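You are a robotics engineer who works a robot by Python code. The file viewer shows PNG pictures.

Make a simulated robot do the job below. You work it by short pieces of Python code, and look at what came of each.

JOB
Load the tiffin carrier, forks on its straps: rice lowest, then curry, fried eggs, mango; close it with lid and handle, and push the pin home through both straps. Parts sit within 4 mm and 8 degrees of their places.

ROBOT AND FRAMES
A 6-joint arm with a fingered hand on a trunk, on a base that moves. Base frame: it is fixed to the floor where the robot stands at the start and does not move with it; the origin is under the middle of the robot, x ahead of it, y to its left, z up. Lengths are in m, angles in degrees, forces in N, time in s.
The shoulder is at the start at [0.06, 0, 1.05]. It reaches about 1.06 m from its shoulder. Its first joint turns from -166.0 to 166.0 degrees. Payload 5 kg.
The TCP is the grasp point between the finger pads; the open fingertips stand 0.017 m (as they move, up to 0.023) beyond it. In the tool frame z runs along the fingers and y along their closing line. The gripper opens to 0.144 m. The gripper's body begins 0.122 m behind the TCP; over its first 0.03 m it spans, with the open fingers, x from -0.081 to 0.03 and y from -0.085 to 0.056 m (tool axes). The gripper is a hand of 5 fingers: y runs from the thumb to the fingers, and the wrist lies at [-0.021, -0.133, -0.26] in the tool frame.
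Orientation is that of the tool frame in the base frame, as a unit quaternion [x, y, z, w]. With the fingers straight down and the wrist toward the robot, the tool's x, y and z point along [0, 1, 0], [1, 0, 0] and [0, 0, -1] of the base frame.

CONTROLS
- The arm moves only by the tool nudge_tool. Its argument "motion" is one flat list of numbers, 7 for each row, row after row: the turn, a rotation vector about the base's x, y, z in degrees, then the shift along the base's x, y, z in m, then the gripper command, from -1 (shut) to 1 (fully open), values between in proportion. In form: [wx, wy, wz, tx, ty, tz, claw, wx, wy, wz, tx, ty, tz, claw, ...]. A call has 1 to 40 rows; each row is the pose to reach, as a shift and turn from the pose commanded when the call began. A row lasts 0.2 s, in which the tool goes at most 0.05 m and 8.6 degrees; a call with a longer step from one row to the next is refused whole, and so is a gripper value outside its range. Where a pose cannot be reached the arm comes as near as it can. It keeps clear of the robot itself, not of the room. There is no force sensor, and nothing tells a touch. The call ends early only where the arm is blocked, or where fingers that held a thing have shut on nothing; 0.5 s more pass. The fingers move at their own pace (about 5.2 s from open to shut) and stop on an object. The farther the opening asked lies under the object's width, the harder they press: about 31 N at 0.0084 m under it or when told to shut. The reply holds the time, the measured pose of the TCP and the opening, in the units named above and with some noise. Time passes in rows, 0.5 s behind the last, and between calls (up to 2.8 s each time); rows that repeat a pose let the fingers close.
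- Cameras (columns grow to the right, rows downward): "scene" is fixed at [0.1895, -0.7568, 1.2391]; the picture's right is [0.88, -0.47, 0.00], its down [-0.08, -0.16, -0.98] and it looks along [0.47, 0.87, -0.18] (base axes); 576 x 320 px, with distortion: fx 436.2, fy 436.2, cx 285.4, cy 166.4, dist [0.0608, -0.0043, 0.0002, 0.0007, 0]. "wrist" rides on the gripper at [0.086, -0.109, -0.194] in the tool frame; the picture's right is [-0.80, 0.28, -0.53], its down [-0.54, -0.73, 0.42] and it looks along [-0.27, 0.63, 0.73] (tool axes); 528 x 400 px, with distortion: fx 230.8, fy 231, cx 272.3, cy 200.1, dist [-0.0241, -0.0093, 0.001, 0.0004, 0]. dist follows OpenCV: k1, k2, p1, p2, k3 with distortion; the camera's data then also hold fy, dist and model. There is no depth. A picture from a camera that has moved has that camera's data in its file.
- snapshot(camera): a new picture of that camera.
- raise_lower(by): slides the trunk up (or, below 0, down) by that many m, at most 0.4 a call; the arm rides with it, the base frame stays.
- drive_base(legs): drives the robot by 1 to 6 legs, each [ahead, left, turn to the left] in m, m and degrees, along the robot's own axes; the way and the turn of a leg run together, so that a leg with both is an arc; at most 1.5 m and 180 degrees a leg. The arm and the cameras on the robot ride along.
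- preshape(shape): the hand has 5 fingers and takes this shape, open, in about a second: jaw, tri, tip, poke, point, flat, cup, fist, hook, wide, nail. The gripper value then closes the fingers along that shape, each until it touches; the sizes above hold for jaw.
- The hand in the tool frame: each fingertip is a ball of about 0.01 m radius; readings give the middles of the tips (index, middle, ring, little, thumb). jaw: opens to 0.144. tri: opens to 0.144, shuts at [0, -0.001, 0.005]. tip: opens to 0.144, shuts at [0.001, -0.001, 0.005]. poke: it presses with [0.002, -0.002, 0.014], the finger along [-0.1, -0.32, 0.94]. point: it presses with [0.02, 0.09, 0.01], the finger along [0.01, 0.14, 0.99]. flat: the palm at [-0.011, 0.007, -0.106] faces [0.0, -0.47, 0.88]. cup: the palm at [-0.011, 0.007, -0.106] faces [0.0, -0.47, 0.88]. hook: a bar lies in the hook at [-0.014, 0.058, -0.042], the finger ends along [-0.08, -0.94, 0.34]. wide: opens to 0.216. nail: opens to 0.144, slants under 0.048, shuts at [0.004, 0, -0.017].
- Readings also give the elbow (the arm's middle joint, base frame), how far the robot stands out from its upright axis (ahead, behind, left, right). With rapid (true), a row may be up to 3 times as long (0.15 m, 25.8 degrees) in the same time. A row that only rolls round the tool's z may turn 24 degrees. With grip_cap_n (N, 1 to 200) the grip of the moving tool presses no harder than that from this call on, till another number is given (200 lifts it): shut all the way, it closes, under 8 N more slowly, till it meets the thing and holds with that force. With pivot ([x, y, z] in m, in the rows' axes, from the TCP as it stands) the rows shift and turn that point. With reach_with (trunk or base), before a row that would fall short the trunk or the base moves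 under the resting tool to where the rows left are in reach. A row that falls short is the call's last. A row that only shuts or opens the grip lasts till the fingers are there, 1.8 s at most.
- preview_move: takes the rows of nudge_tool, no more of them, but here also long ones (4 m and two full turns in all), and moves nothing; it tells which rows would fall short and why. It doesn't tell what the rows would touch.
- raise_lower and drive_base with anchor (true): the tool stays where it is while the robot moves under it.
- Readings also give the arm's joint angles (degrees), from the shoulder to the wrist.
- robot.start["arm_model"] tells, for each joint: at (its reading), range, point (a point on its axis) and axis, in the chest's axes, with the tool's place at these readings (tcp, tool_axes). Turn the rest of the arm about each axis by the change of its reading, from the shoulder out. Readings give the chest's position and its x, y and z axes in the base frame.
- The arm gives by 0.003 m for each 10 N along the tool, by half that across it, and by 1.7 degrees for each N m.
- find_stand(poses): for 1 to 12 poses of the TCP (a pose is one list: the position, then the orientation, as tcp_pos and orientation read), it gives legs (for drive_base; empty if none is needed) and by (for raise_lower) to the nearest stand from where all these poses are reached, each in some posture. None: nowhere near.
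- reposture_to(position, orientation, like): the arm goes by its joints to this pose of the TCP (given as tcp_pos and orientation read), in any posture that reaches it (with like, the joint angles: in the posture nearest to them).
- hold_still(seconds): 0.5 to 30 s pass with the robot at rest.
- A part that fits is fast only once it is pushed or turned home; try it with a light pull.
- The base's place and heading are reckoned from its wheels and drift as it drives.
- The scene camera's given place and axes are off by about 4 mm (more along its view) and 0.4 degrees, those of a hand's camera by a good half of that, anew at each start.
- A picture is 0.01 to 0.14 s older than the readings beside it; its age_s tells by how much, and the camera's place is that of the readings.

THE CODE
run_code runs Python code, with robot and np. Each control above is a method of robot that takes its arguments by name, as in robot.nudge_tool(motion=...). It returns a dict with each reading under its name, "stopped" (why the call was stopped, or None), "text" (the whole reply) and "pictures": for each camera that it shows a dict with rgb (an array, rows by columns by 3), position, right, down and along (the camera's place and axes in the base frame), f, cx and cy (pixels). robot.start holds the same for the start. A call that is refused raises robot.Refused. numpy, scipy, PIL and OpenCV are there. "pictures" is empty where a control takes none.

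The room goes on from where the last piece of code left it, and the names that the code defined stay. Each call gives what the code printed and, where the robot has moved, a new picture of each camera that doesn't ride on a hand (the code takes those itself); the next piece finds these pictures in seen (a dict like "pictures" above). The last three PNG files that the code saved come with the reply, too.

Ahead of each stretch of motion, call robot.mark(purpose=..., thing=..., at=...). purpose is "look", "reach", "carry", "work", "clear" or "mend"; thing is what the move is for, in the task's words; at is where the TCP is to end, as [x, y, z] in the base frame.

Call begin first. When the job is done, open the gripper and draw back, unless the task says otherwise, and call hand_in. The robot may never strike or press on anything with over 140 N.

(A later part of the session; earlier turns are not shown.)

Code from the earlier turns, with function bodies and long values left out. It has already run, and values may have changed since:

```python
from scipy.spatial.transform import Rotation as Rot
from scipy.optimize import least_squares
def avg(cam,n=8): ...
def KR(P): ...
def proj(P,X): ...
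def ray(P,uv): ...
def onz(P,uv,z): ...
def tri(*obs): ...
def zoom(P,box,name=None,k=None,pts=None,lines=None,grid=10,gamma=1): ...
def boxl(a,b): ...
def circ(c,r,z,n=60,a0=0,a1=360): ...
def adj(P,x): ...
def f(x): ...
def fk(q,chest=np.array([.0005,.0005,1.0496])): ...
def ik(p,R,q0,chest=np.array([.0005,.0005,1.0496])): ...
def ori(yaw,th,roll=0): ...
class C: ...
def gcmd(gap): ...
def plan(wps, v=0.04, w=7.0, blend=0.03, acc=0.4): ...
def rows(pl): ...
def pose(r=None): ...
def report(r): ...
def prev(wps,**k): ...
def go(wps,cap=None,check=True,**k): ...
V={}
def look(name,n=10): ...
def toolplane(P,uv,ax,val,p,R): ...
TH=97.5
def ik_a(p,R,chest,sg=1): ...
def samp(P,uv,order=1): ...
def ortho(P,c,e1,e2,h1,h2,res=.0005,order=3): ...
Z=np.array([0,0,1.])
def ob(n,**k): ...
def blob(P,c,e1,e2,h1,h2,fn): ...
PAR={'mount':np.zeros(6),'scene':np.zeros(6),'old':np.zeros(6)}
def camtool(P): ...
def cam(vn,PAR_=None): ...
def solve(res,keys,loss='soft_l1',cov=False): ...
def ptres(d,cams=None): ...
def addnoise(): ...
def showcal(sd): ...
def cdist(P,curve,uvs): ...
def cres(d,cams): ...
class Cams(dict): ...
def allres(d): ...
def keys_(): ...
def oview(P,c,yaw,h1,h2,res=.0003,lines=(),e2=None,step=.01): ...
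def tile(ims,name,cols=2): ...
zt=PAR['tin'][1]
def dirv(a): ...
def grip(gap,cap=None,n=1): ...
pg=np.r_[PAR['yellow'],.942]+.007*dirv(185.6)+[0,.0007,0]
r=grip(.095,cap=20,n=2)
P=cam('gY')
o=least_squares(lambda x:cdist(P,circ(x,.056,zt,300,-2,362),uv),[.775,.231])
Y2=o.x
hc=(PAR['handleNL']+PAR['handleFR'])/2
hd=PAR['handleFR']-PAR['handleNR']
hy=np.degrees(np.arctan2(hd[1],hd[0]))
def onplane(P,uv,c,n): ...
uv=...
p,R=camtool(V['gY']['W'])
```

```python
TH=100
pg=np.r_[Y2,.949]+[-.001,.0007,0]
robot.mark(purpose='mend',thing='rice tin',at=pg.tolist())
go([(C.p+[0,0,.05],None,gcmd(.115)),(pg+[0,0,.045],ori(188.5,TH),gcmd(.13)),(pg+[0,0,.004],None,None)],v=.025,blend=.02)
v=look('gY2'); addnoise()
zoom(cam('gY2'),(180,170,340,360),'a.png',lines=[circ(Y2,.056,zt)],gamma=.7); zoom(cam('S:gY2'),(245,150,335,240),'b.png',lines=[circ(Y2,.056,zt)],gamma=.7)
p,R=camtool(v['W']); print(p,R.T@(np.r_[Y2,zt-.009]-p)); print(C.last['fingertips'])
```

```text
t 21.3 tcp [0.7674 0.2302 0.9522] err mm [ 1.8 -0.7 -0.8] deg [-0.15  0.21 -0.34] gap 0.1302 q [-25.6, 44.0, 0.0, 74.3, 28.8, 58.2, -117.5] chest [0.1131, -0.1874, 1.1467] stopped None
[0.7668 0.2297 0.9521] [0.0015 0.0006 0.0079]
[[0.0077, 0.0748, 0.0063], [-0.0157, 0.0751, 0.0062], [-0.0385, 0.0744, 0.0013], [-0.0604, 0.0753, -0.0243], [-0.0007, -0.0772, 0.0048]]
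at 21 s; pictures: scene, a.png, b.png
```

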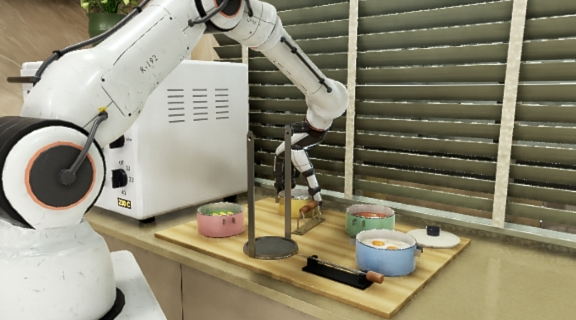

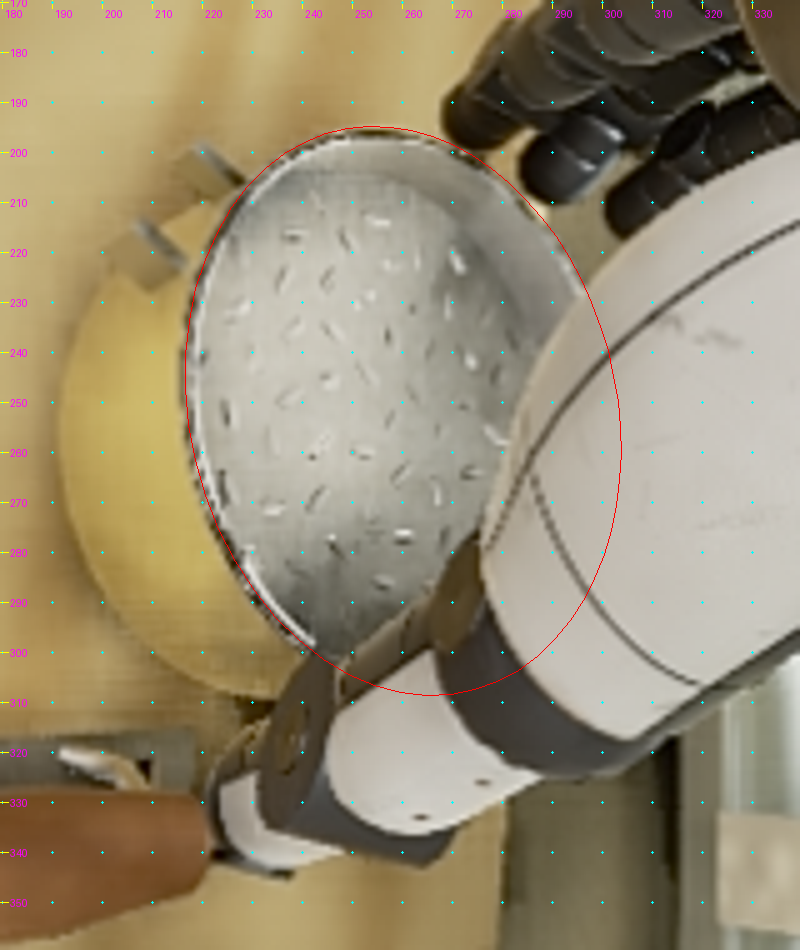

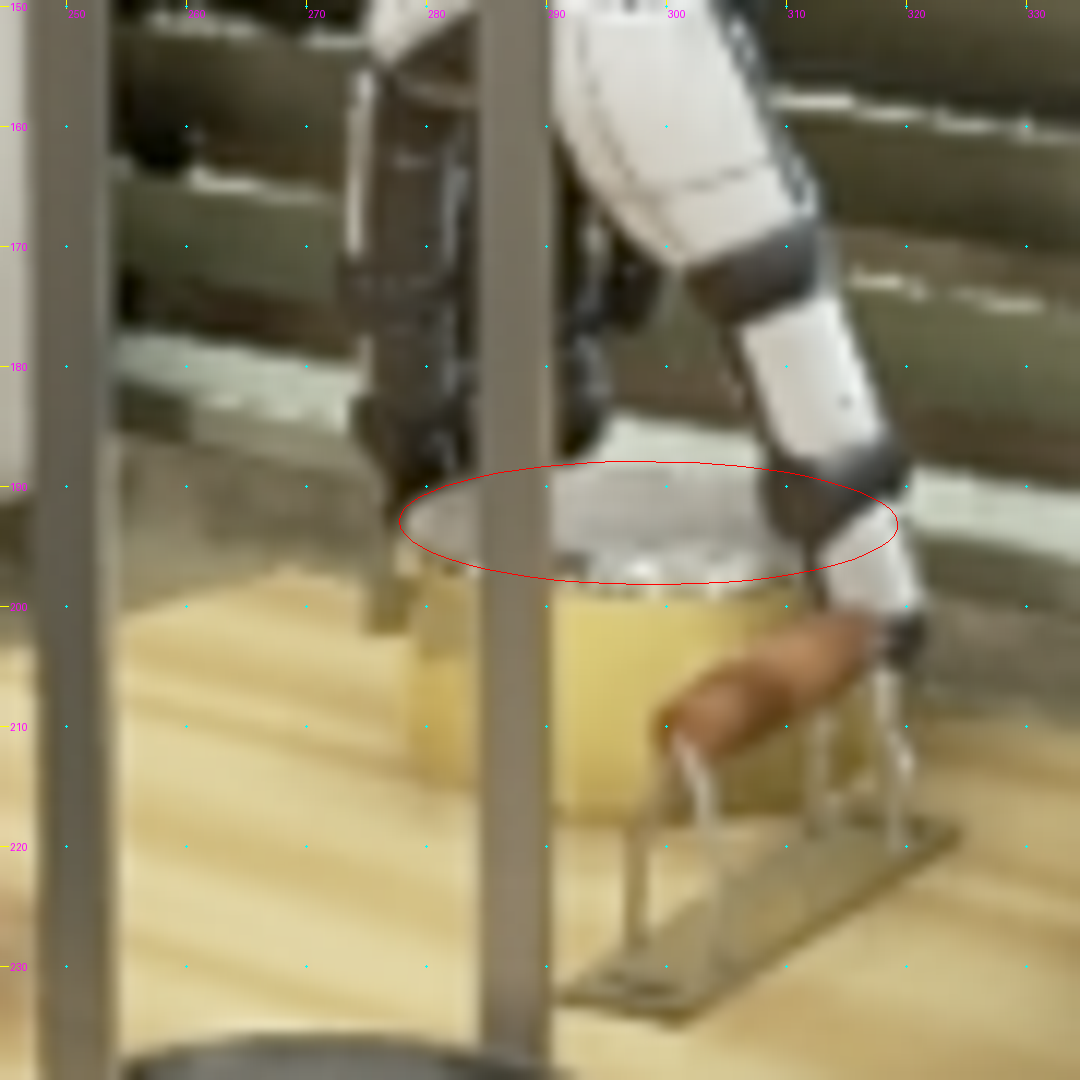

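```python
go([(pg,None,gcmd(.118))],v=.01,cap=6)
r=grip(.105,cap=6,n=2)
v=look('gY3'); addnoise()
zoom(cam('gY3'),(180,170,340,360),'a.png',lines=[circ(Y2,.056,zt)],gamma=.7); zoom(cam('S:gY3'),(245,150,335,240),'b.png',lines=[circ(Y2,.056,zt)],gamma=.7)
```

```text
t 22.2 tcp [0.7674 0.2295 0.9488] err mm [ 1.8 -1.4 -0.2] deg [-0.15  0.21 -0.34] gap 0.1223 q [-25.6, 44.2, 0.0, 74.6, 29.3, 57.6, -117.9] chest [0.1131, -0.1874, 1.1467] stopped None
t 23.4 tcp [0.7675 0.2294 0.9486] err mm [ 1.9 -1.5 -0.4] deg [-0.15  0.21 -0.34] gap 0.1072 q [-25.6, 44.2, 0.0, 74.6, 29.3, 57.6, -117.9] chest [0.1132, -0.1874, 1.1467] stopped None
[[0.0081, 0.0642, 0.0055], [-0.0163, 0.063, 0.0064], [-0.0393, 0.0594, 0.0002], [-0.0603, 0.0621, -0.018], [-0.0003, -0.0636, 0.0041]]
at 23 s; pictures: scene, a.png, b.png
```

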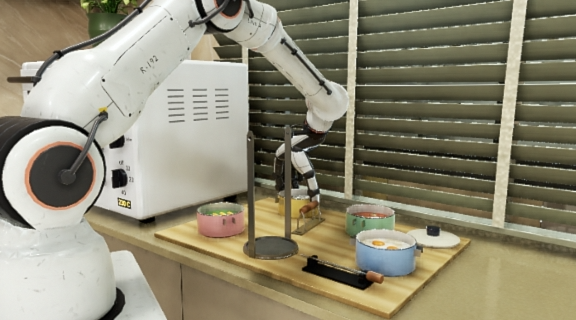

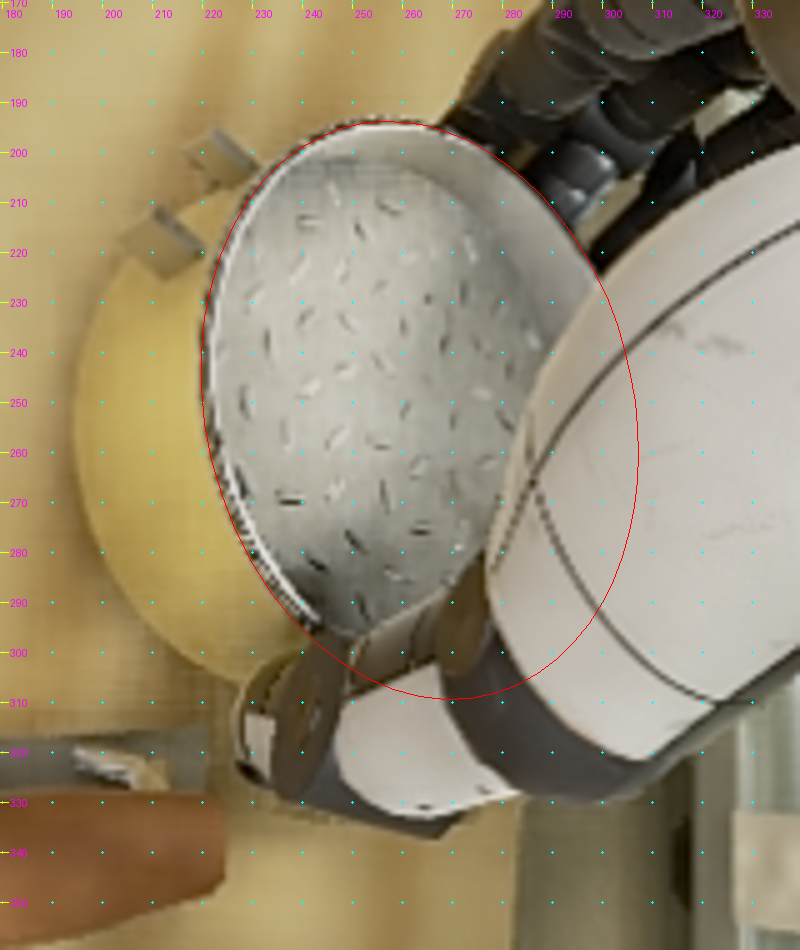

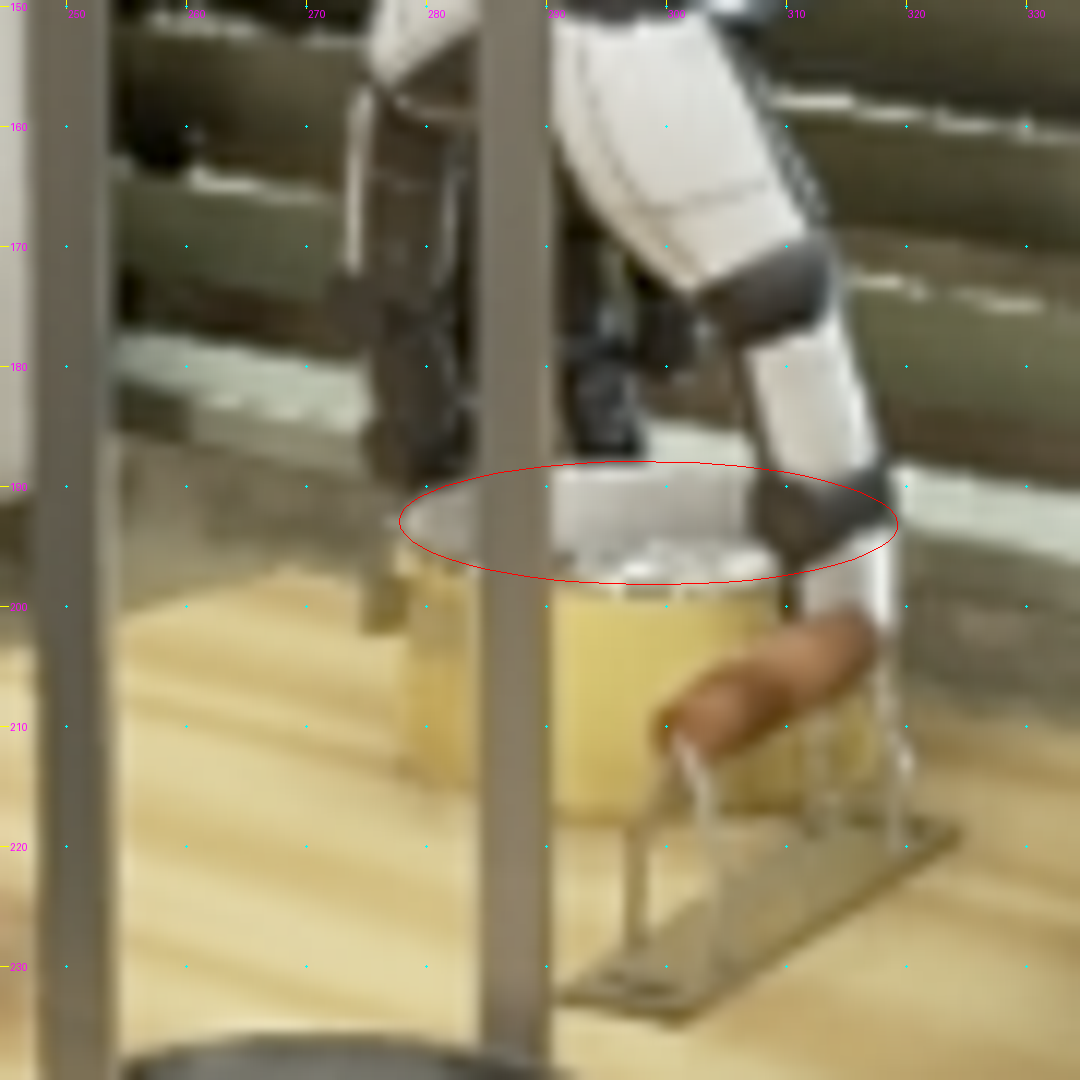

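```python
r=grip(.101,cap=10,n=1)
v=look('gY4'); addnoise()
assert r['finger_gap']>.103
robot.mark(purpose='carry',thing='rice tin',at=[.58,.029,.952])
go([(C.p+[0,0,.015],None,None)],v=.008); print(C.last['fingertips'])
v=look('gY5'); addnoise()
tile([zoom(cam('gY4'),(180,170,340,360),lines=[circ(Y2,.056,zt)],gamma=.7),zoom(cam('gY5'),(180,170,340,360),lines=[circ(Y2,.056,zt+.015)],gamma=.7)],'a.png'); zoom(cam('S:gY5'),(245,150,335,240),'b.png',lines=[circ(Y2,.056,zt+.015)],gamma=.7)
```

```text
t 24.1 tcp [0.7675 0.2295 0.9489] err mm [ 1.9 -1.4 -0.1] deg [-0.15  0.21 -0.34] gap 0.1076 q [-25.6, 44.2, 0.0, 74.6, 29.3, 57.7, -117.9] chest [0.1132, -0.1874, 1.1467] stopped None
[[0.0095, 0.0633, 0.006], [-0.0163, 0.063, 0.0064], [-0.0386, 0.0584, 0.0001], [-0.06, 0.0608, -0.0179], [0.0007, -0.0636, 0.0049]]
t 25.2 tcp [0.7663 0.2308 0.9642] err mm [ 0.7 -0.1  0.2] deg [-0.15  0.1  -0.34] gap 0.1045 q [-25.7, 43.0, 0.0, 74.4, 28.1, 58.8, -116.8] chest [0.1132, -0.1873, 1.1467] stopped None
[[0.0095, 0.0633, 0.006], [-0.0163, 0.063, 0.0064], [-0.0386, 0.0584, 0.0001], [-0.06, 0.0608, -0.0179], [-0.0006, -0.0644, 0.0038]]
at 25 s; pictures: scene, a.png, b.png
```

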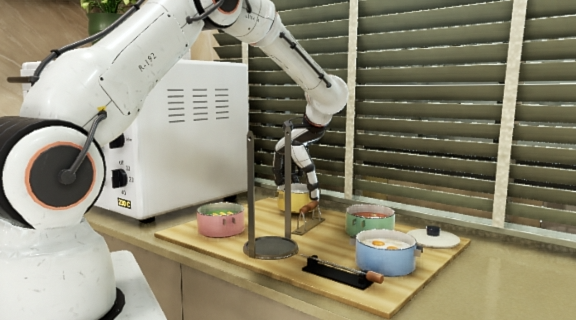

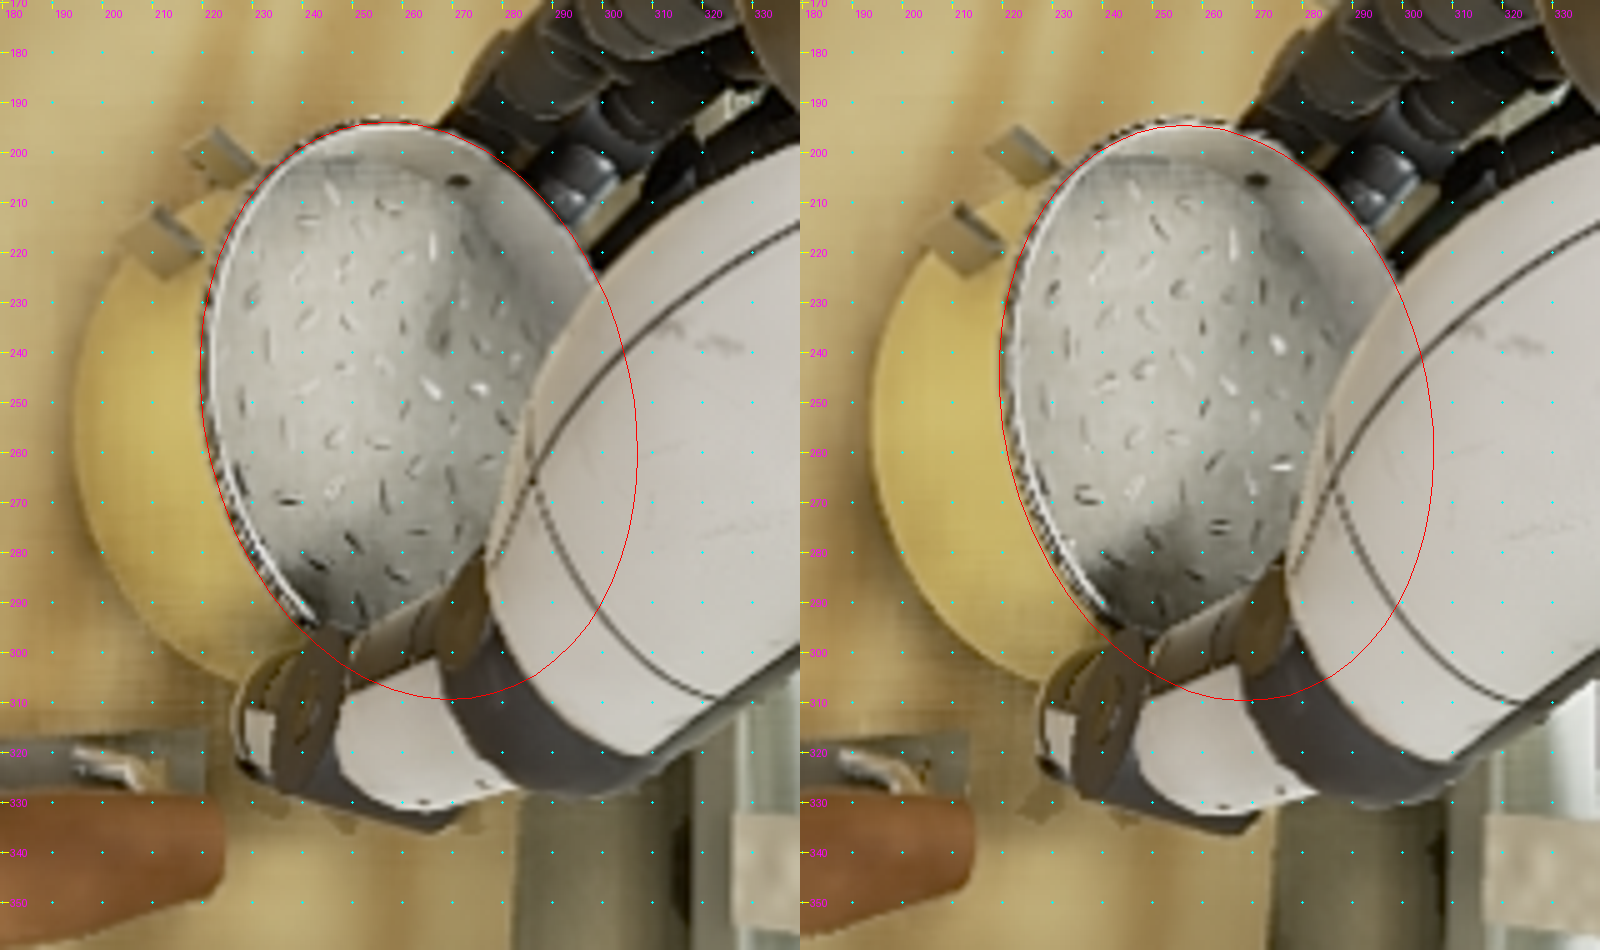

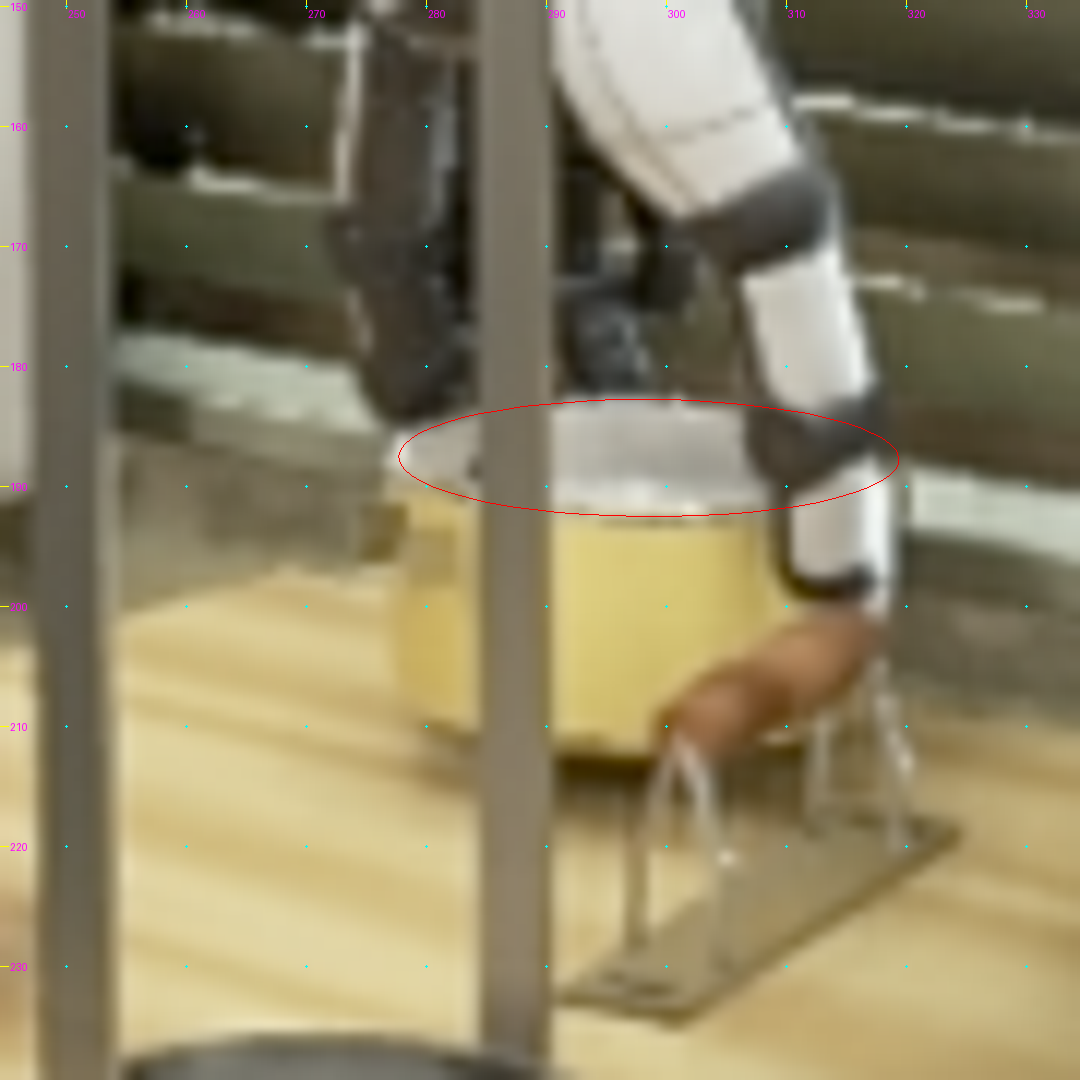

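```python
def tinview(vn,c,yaw,zr,name='a.png'):
    P=cam(vn)
    tile([oview(P,np.r_[c[:2],zr],yaw,.075,.065,.0002,lines=[circ(c,.0558,zr)]),oview(P,np.r_[c[:2],zr-.005],yaw,.075,.065,.0002,lines=[[np.r_[c[:2],zr-.005]+s*.0106*dirv(yaw+90)+t*a*dirv(yaw) for a in(.05,.074)] for s in(1,-1) for t in(1,-1)])],name)
tinview('gY4',Y2+[0,.0006],2.5,zt)
CC=np.r_[(PAR['holeN']+PAR['holeF'])[:2]/2,0]; CY=23.3; U=dirv(CY); Vv=dirv(CY+90)
tile([oview(cam(vn),CC+s*U+[0,0,1.14],CY-90,.02,.025,.0001,e2=-Z,step=.005) for s in(-.0605,.058) for vn in('start','scene','mid2','over')],'b.png',4)
```

```text
at 25 s; pictures: a.png, b.png
```

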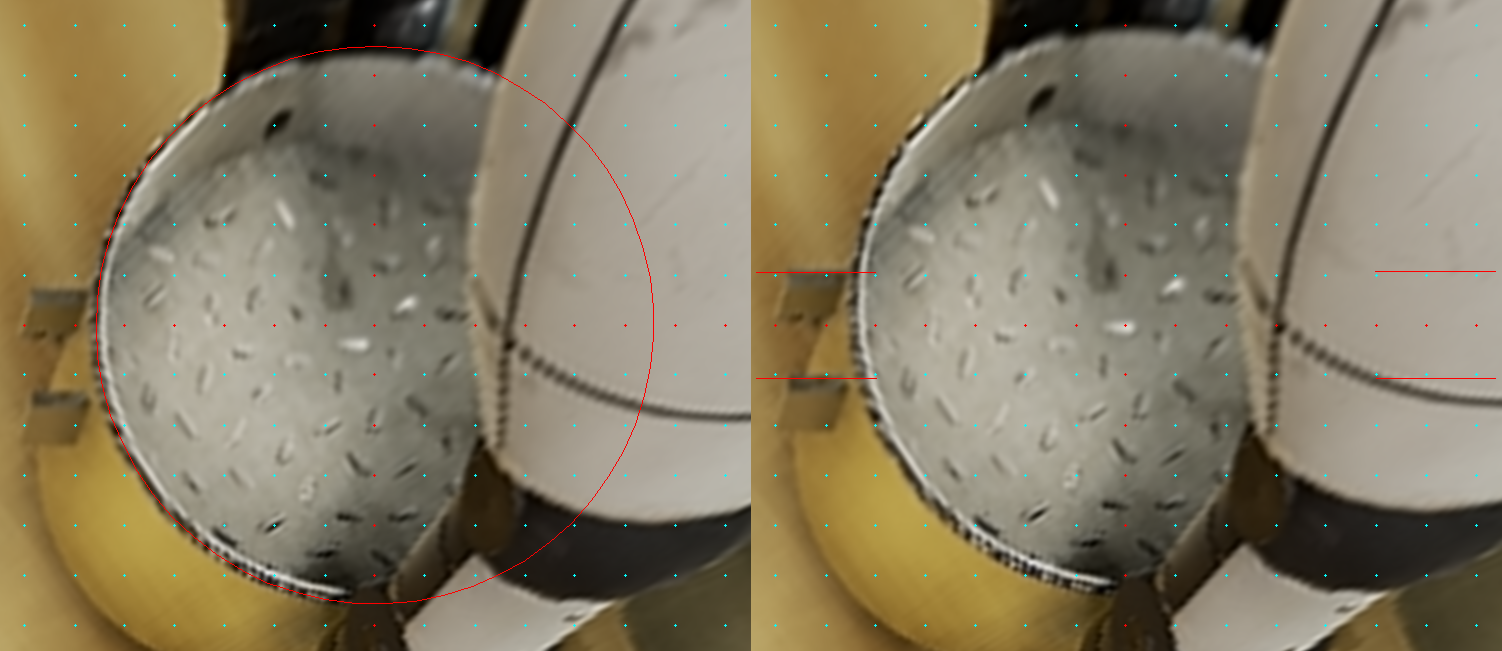

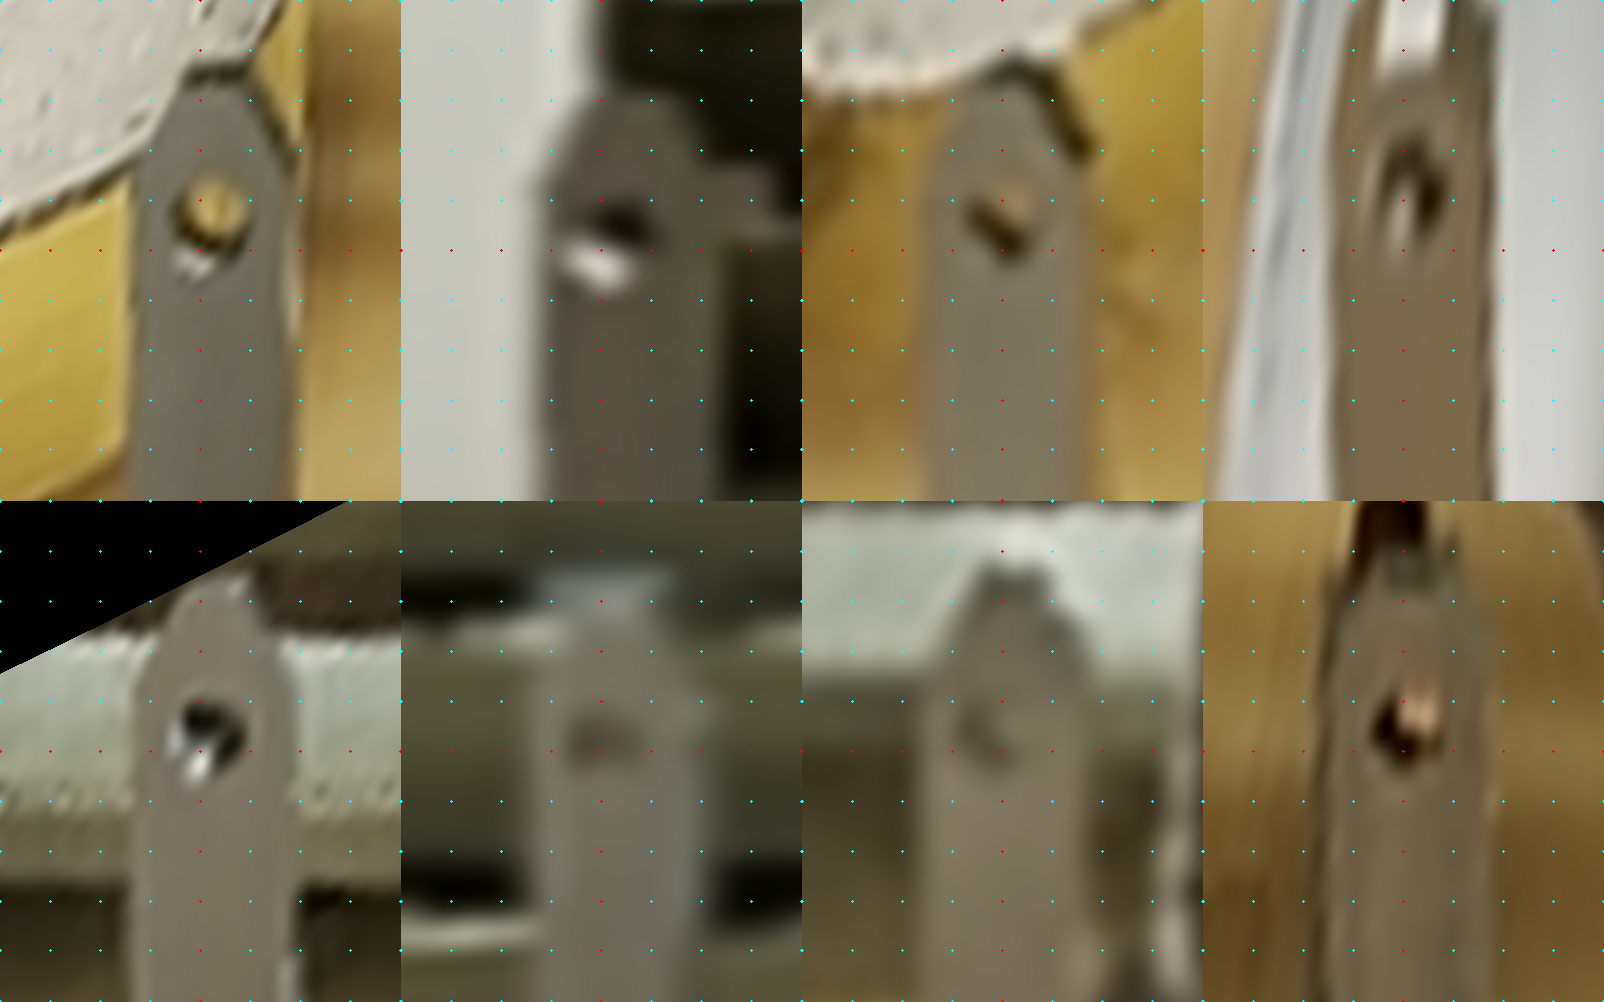

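```python
CC=CC-.001*Vv
def Rz(a): return Rot.from_euler('z',a,degrees=True).as_matrix()
class H: pass
def seat(vn,c,Ro):
    p,R=camtool(V[vn]['W']); H.t=R.T@(np.array(c)-p); H.R=R.T@Ro; print('seat',H.t)
def held(vn):
    p,R=camtool(V[vn]['W']); return p+R@H.t,R@H.R
def tgt(c,Ro):
    R=Ro@H.R.T; return np.array(c)-R@H.t,R
def tinlines(c,Ro):
    L=[circ((0,0),.0558,0),circ((0,0),.0552,-.0495)]
    for s in(1,-1):
        for t in(1,-1): L.append(np.array([[t*.054,s*.0106,-.005],[t*.066,s*.0106,-.005],[t*.066,s*.0106,-.017],[t*.054,s*.0106,-.017]]))
    return [l@Ro.T+c for l in L]
def straplines():
    L=[]
    for s in(-.0595,.0595):
        L.append([CC+s*U+a*Vv+z*Z for a,z in[(-.0075,.9),(-.0075,1),(-.0075,1.08),(-.0075,1.147),(-.0035,1.157),(.0035,1.157),(.0075,1.147),(.0075,1.08),(.0075,1),(.0075,.9)]])
    return L
seat('gY4',[.7662,.2305,zt],Rz(2.7))
pt,Rt=tgt(CC+[0,0,1.222],Rz(CY)); print(pt)
go([([.74,.21,1.17],ori(194,TH),None),([.68,.14,1.235],ori(202,TH),None),(pt+[0,0,.012],Rt,None),(pt,None,None)],v=.035,blend=.03,cap=8,acc=.3)
print(C.last['fingertips'])
v=look('tY'); addnoise(); c,Ro=held('tY'); print(c-CC)
L=tinlines(c,Ro)+straplines()
zoom(cam('tY'),(130,170,330,380),'a.png',lines=L,gamma=.8); zoom(cam('S:tY'),(210,0,350,160),'b.png',lines=L,gamma=.7)
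```

```text
seat [-0.0008  0.0002 -0.0058]
[0.5805 0.0279 1.2161]
t 29.0 tcp [0.5804 0.0259 1.2178] err mm [-0.1 -2.   1.7] deg [-0.04 -0.07 -0.14] gap 0.1075 q [-10.8, 1.5, 0.0, 96.9, 4.9, 104.8, -148.3] chest [0.1126, -0.188, 1.1483] stopped None
[[0.0095, 0.0633, 0.006], [-0.0156, 0.0626, 0.0056], [-0.0386, 0.0584, 0.0001], [-0.06, 0.0608, -0.0179], [-0.0001, -0.0644, 0.0052]]
[ 0.0004 -0.0014  1.2231]
at 29 s; pictures: scene, a.png, b.png
```

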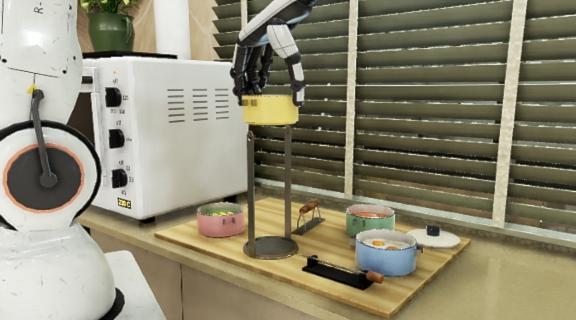

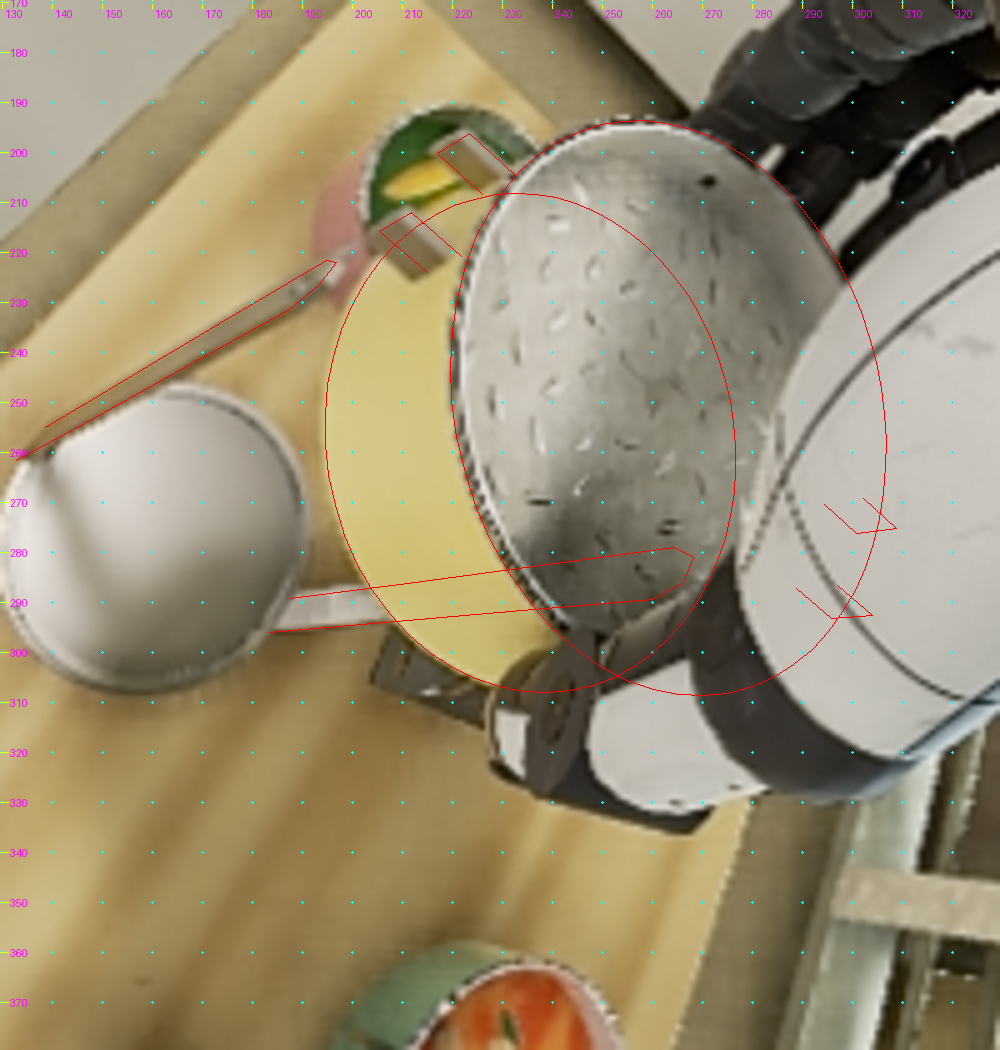

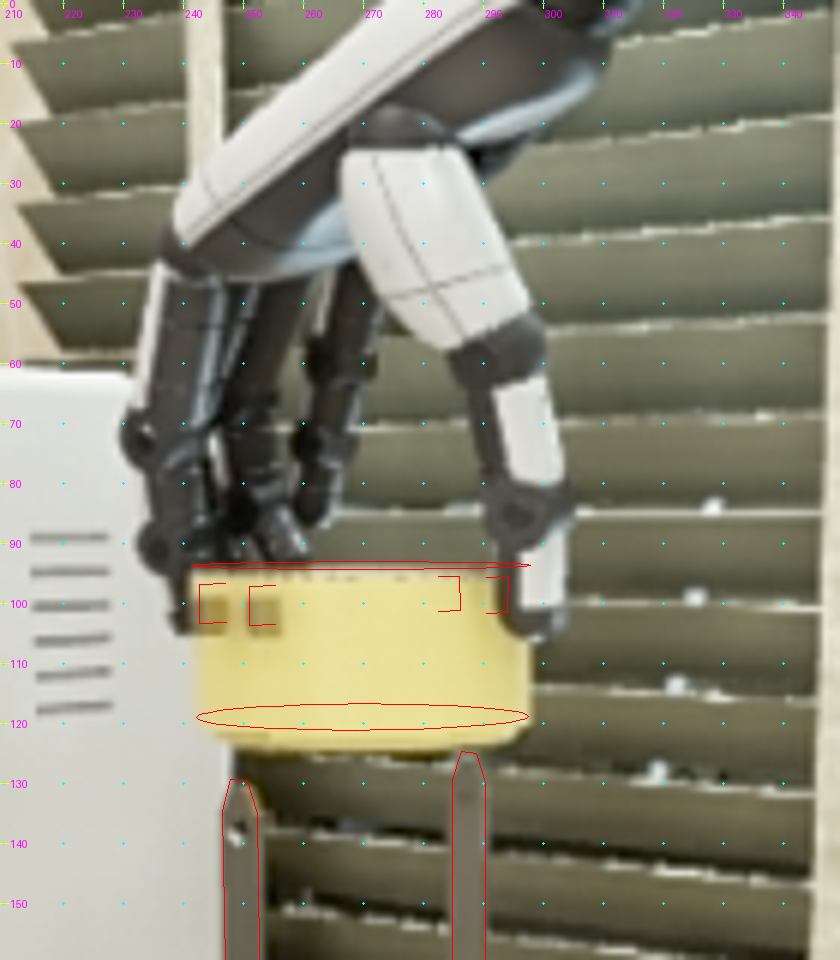

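```python
go([(C.p+.0008*Vv+[0,0,-.045],None,None)],v=.012)
def chk(name,wb=(170,170,330,330),sb=(210,20,350,180)):
    look(name); addnoise(); c,Ro=held(name); print('u,v mm',round((c-CC)@U*1e3,1),round((c-CC)@Vv*1e3,1),'z',round(c[2],4),'rot',np.degrees(Rot.from_matrix(Rz(CY).T@Ro).as_rotvec()).round(1))
    L=H.lines(c,Ro)+straplines()
    tile([zoom(cam(name),wb,lines=L,gamma=.8,k=5),zoom(cam(name),wb,gamma=.8,k=5)],'a.png'); tile([zoom(cam('S:'+name),sb,lines=L,gamma=.7,k=5),zoom(cam('S:'+name),sb,gamma=.7,k=5)],'b.png')
H.lines=tinlines
chk('tY2')
```

```text
t 30.4 tcp [0.5808 0.0276 1.1715] err mm [ 0.6 -1.1  0.4] deg [-0.06  0.05 -0.27] gap 0.1055 q [-11.0, 2.5, 0.0, 102.2, 8.4, 98.0, -148.9] chest [0.1126, -0.188, 1.1483] stopped None
u,v mm 0.8 -0.3 z 1.1776 rot [-0.1  0.1 -0.2]
at 30 s; pictures: scene, a.png, b.png
```

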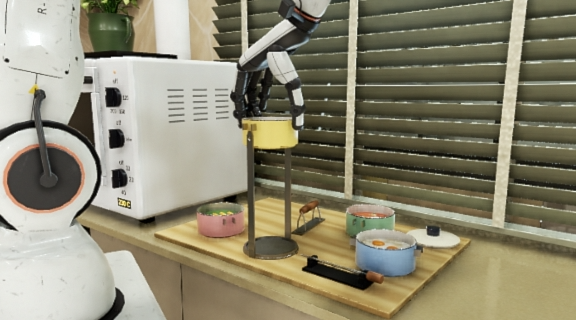

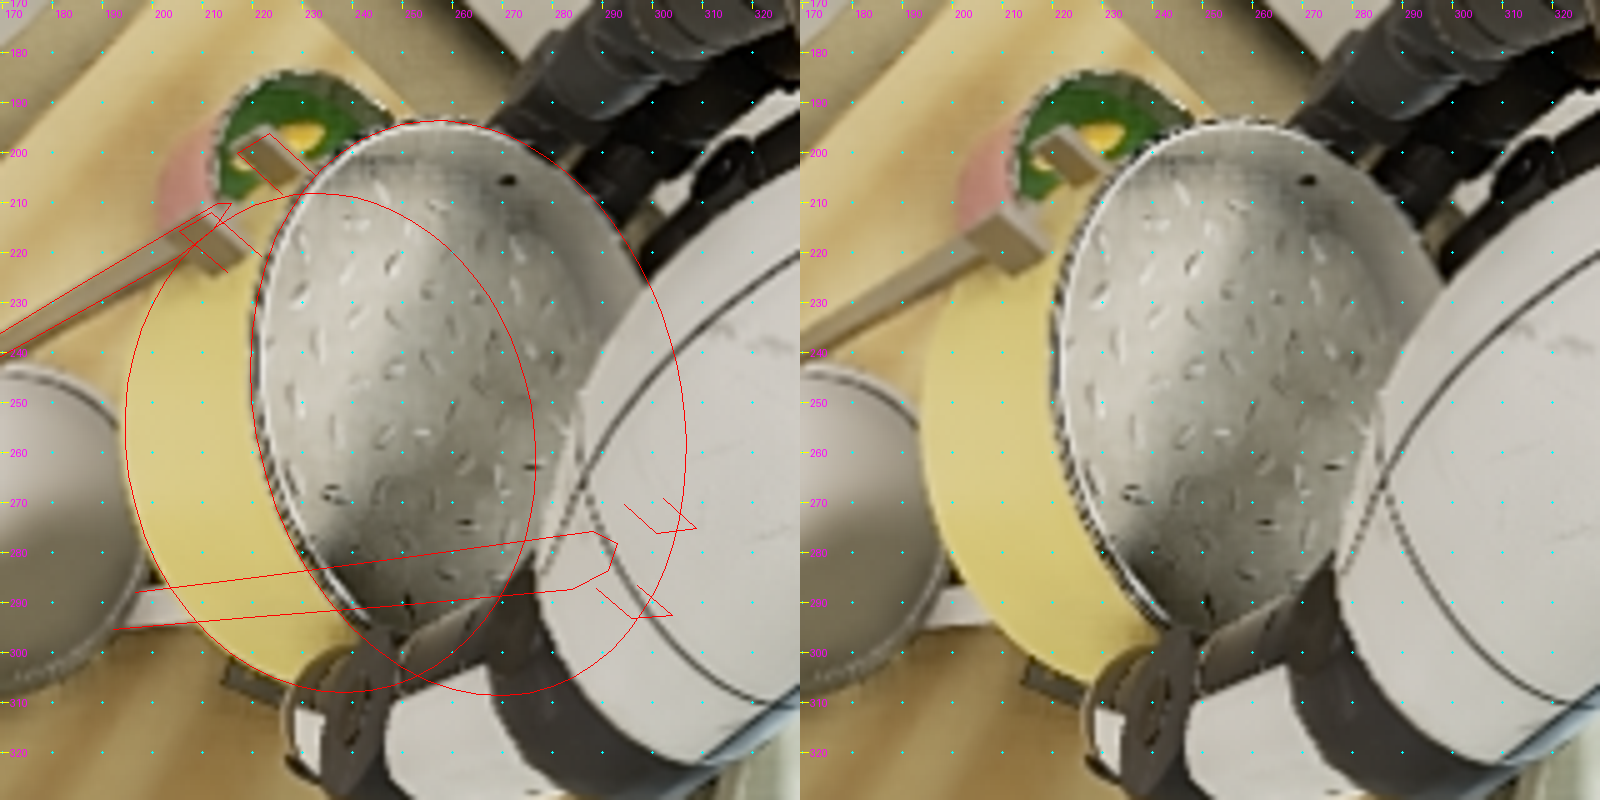

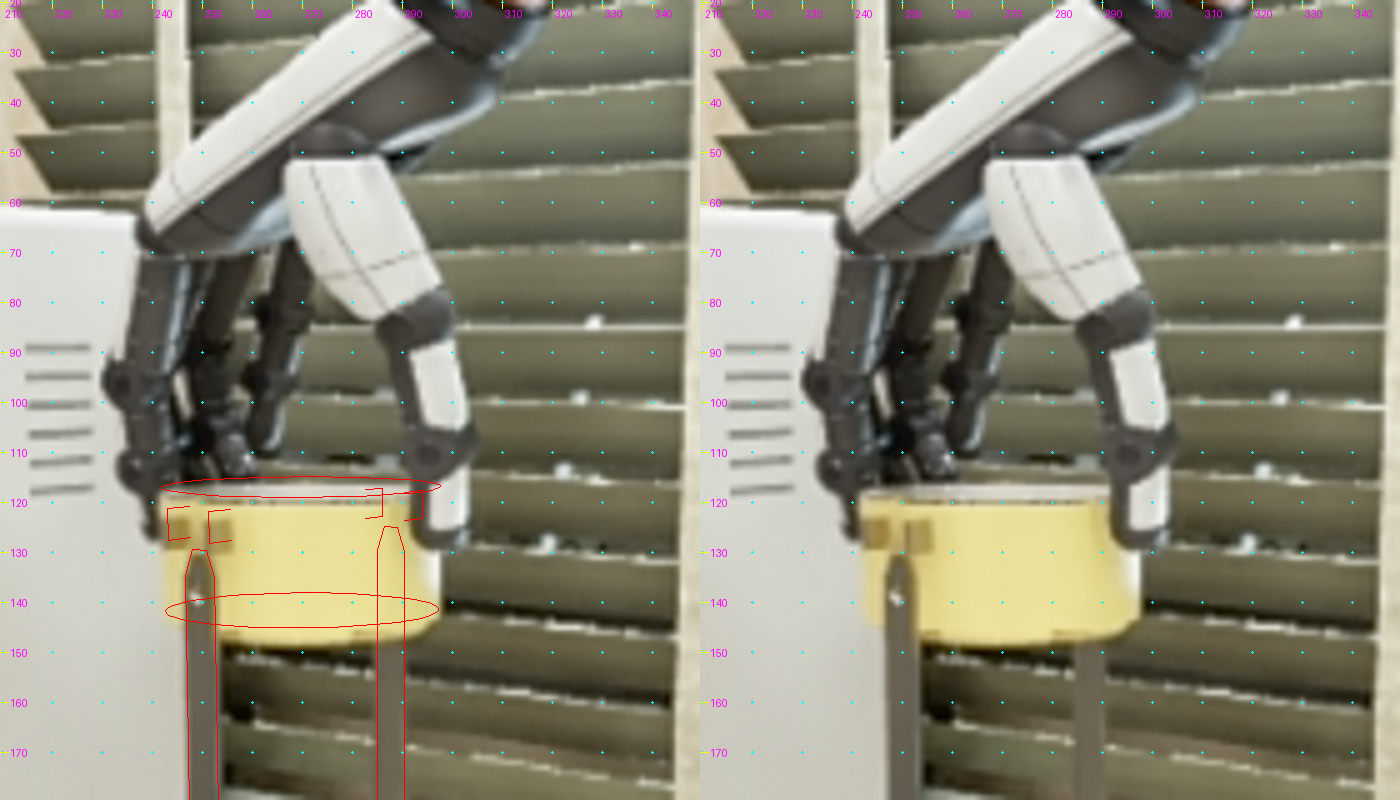

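```python
go([(C.p-.0007*U+[0,0,-.025],None,None),(np.r_[(C.p-.0007*U)[:2],1.04],None,None)],v=.018,acc=.2,blend=0)
chk('tY3',wb=(190,100,410,320),sb=(220,90,330,240))
p,R=camtool(V['tY3']['W'])
for s in(-.058,.058):
    print([R.T@(CC+s*U+a*Vv+z*Z-p) for a in(-.0075,.0075) for z in(1.157,1.18)])
```

```text
t 33.1 tcp [0.5814 0.0259 1.0412] err mm [ 1.9 -2.5  1.2] deg [-0.07  0.04 -0.14] gap 0.1054 q [-10.9, 9.0, 0.0, 113.8, 18.7, 80.1, -153.9] chest [0.1127, -0.188, 1.1483] stopped None
u,v mm -0.2 -1.7 z 1.045 rot [-0.2  0.2 -0.3]
[array([ 0.038 , -0.0008, -0.1259]), array([ 0.0342, -0.0009, -0.1486]), array([ 0.0366,  0.0141, -0.1258]), array([ 0.0328,  0.014 , -0.1484])]
[array([-0.0759, -0.0115, -0.1068]), array([-0.0797, -0.0116, -0.1295]), array([-0.0773,  0.0035, -0.1066]), array([-0.0811,  0.0034, -0.1293])]
at 33 s; pictures: scene, b.png
```

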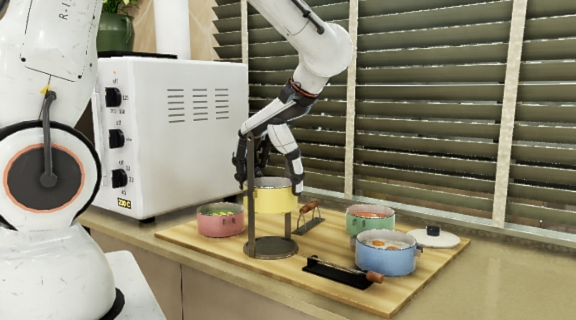

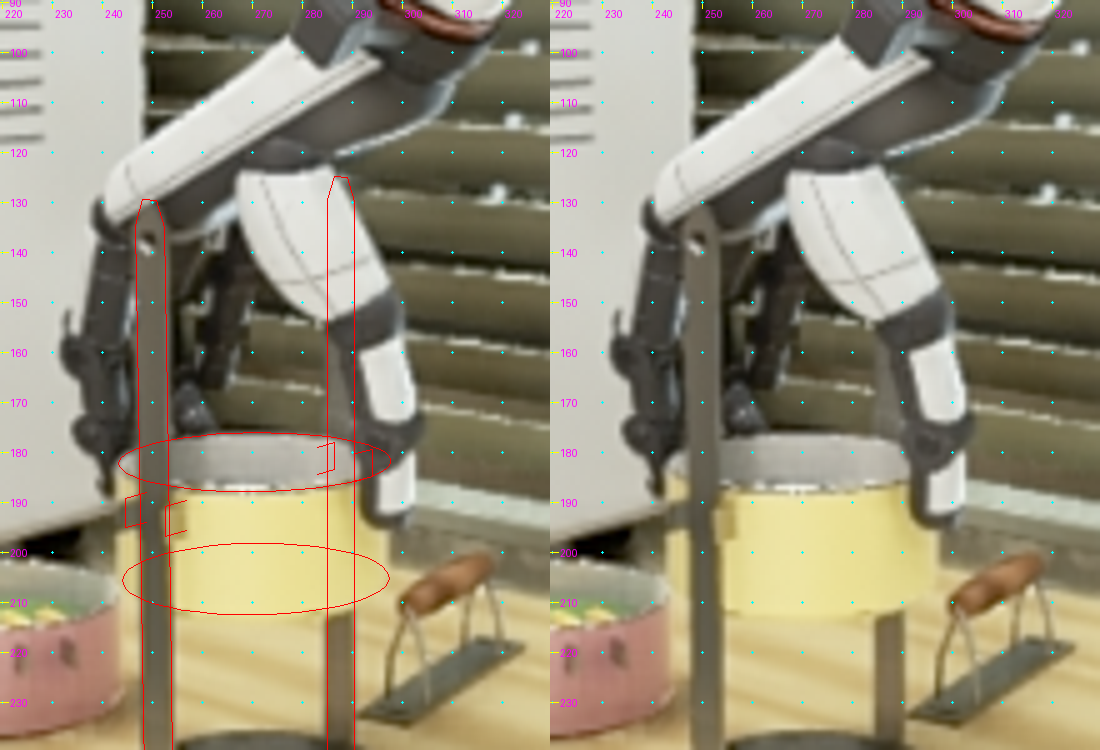

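```python
c,Ro=held('tY3'); zoom(cam('tY3'),(180,80,420,320),'a.png',lines=tinlines(c,Ro)+straplines(),gamma=.8)
```

```text
at 33 s; pictures: a.png
```

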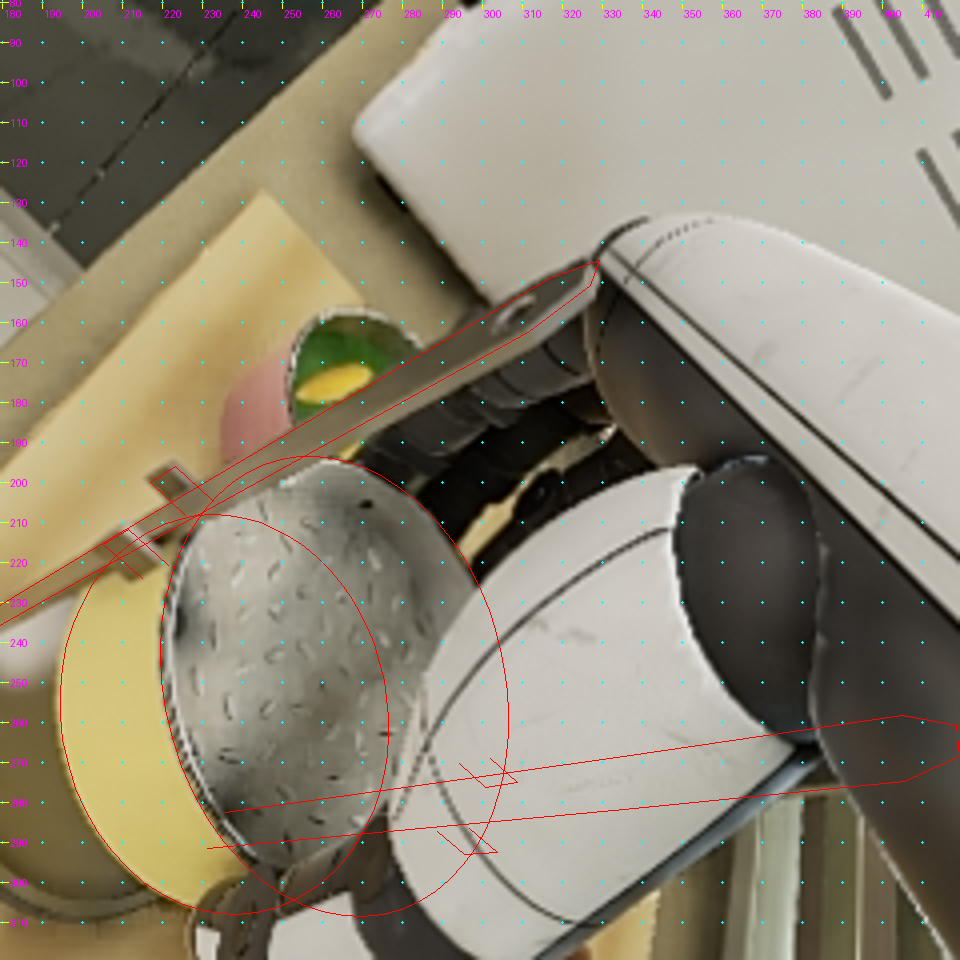

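```python
q_=C.p+.001*Vv-.0004*U
go([(np.r_[q_[:2],1.02],None,None),(np.r_[q_[:2],.9505],None,None)],v=.011,acc=.3,blend=0)
chk('tY4',wb=(170,170,330,330),sb=(220,110,330,270))
```

```text
t 35.6 tcp [0.5794 0.0285 0.9535] err mm [ 0.6 -0.6  3. ] deg [ 0.04  0.07 -0.13] gap 0.1055 q [-11.2, 17.0, 0.0, 117.8, 26.8, 69.3, -159.2] chest [0.1127, -0.1882, 1.1484] stopped None
u,v mm 0.3 1.4 z 0.9584 rot [ 0.1  0.1 -0.2]
at 36 s; pictures: scene, a.png, b.png
```

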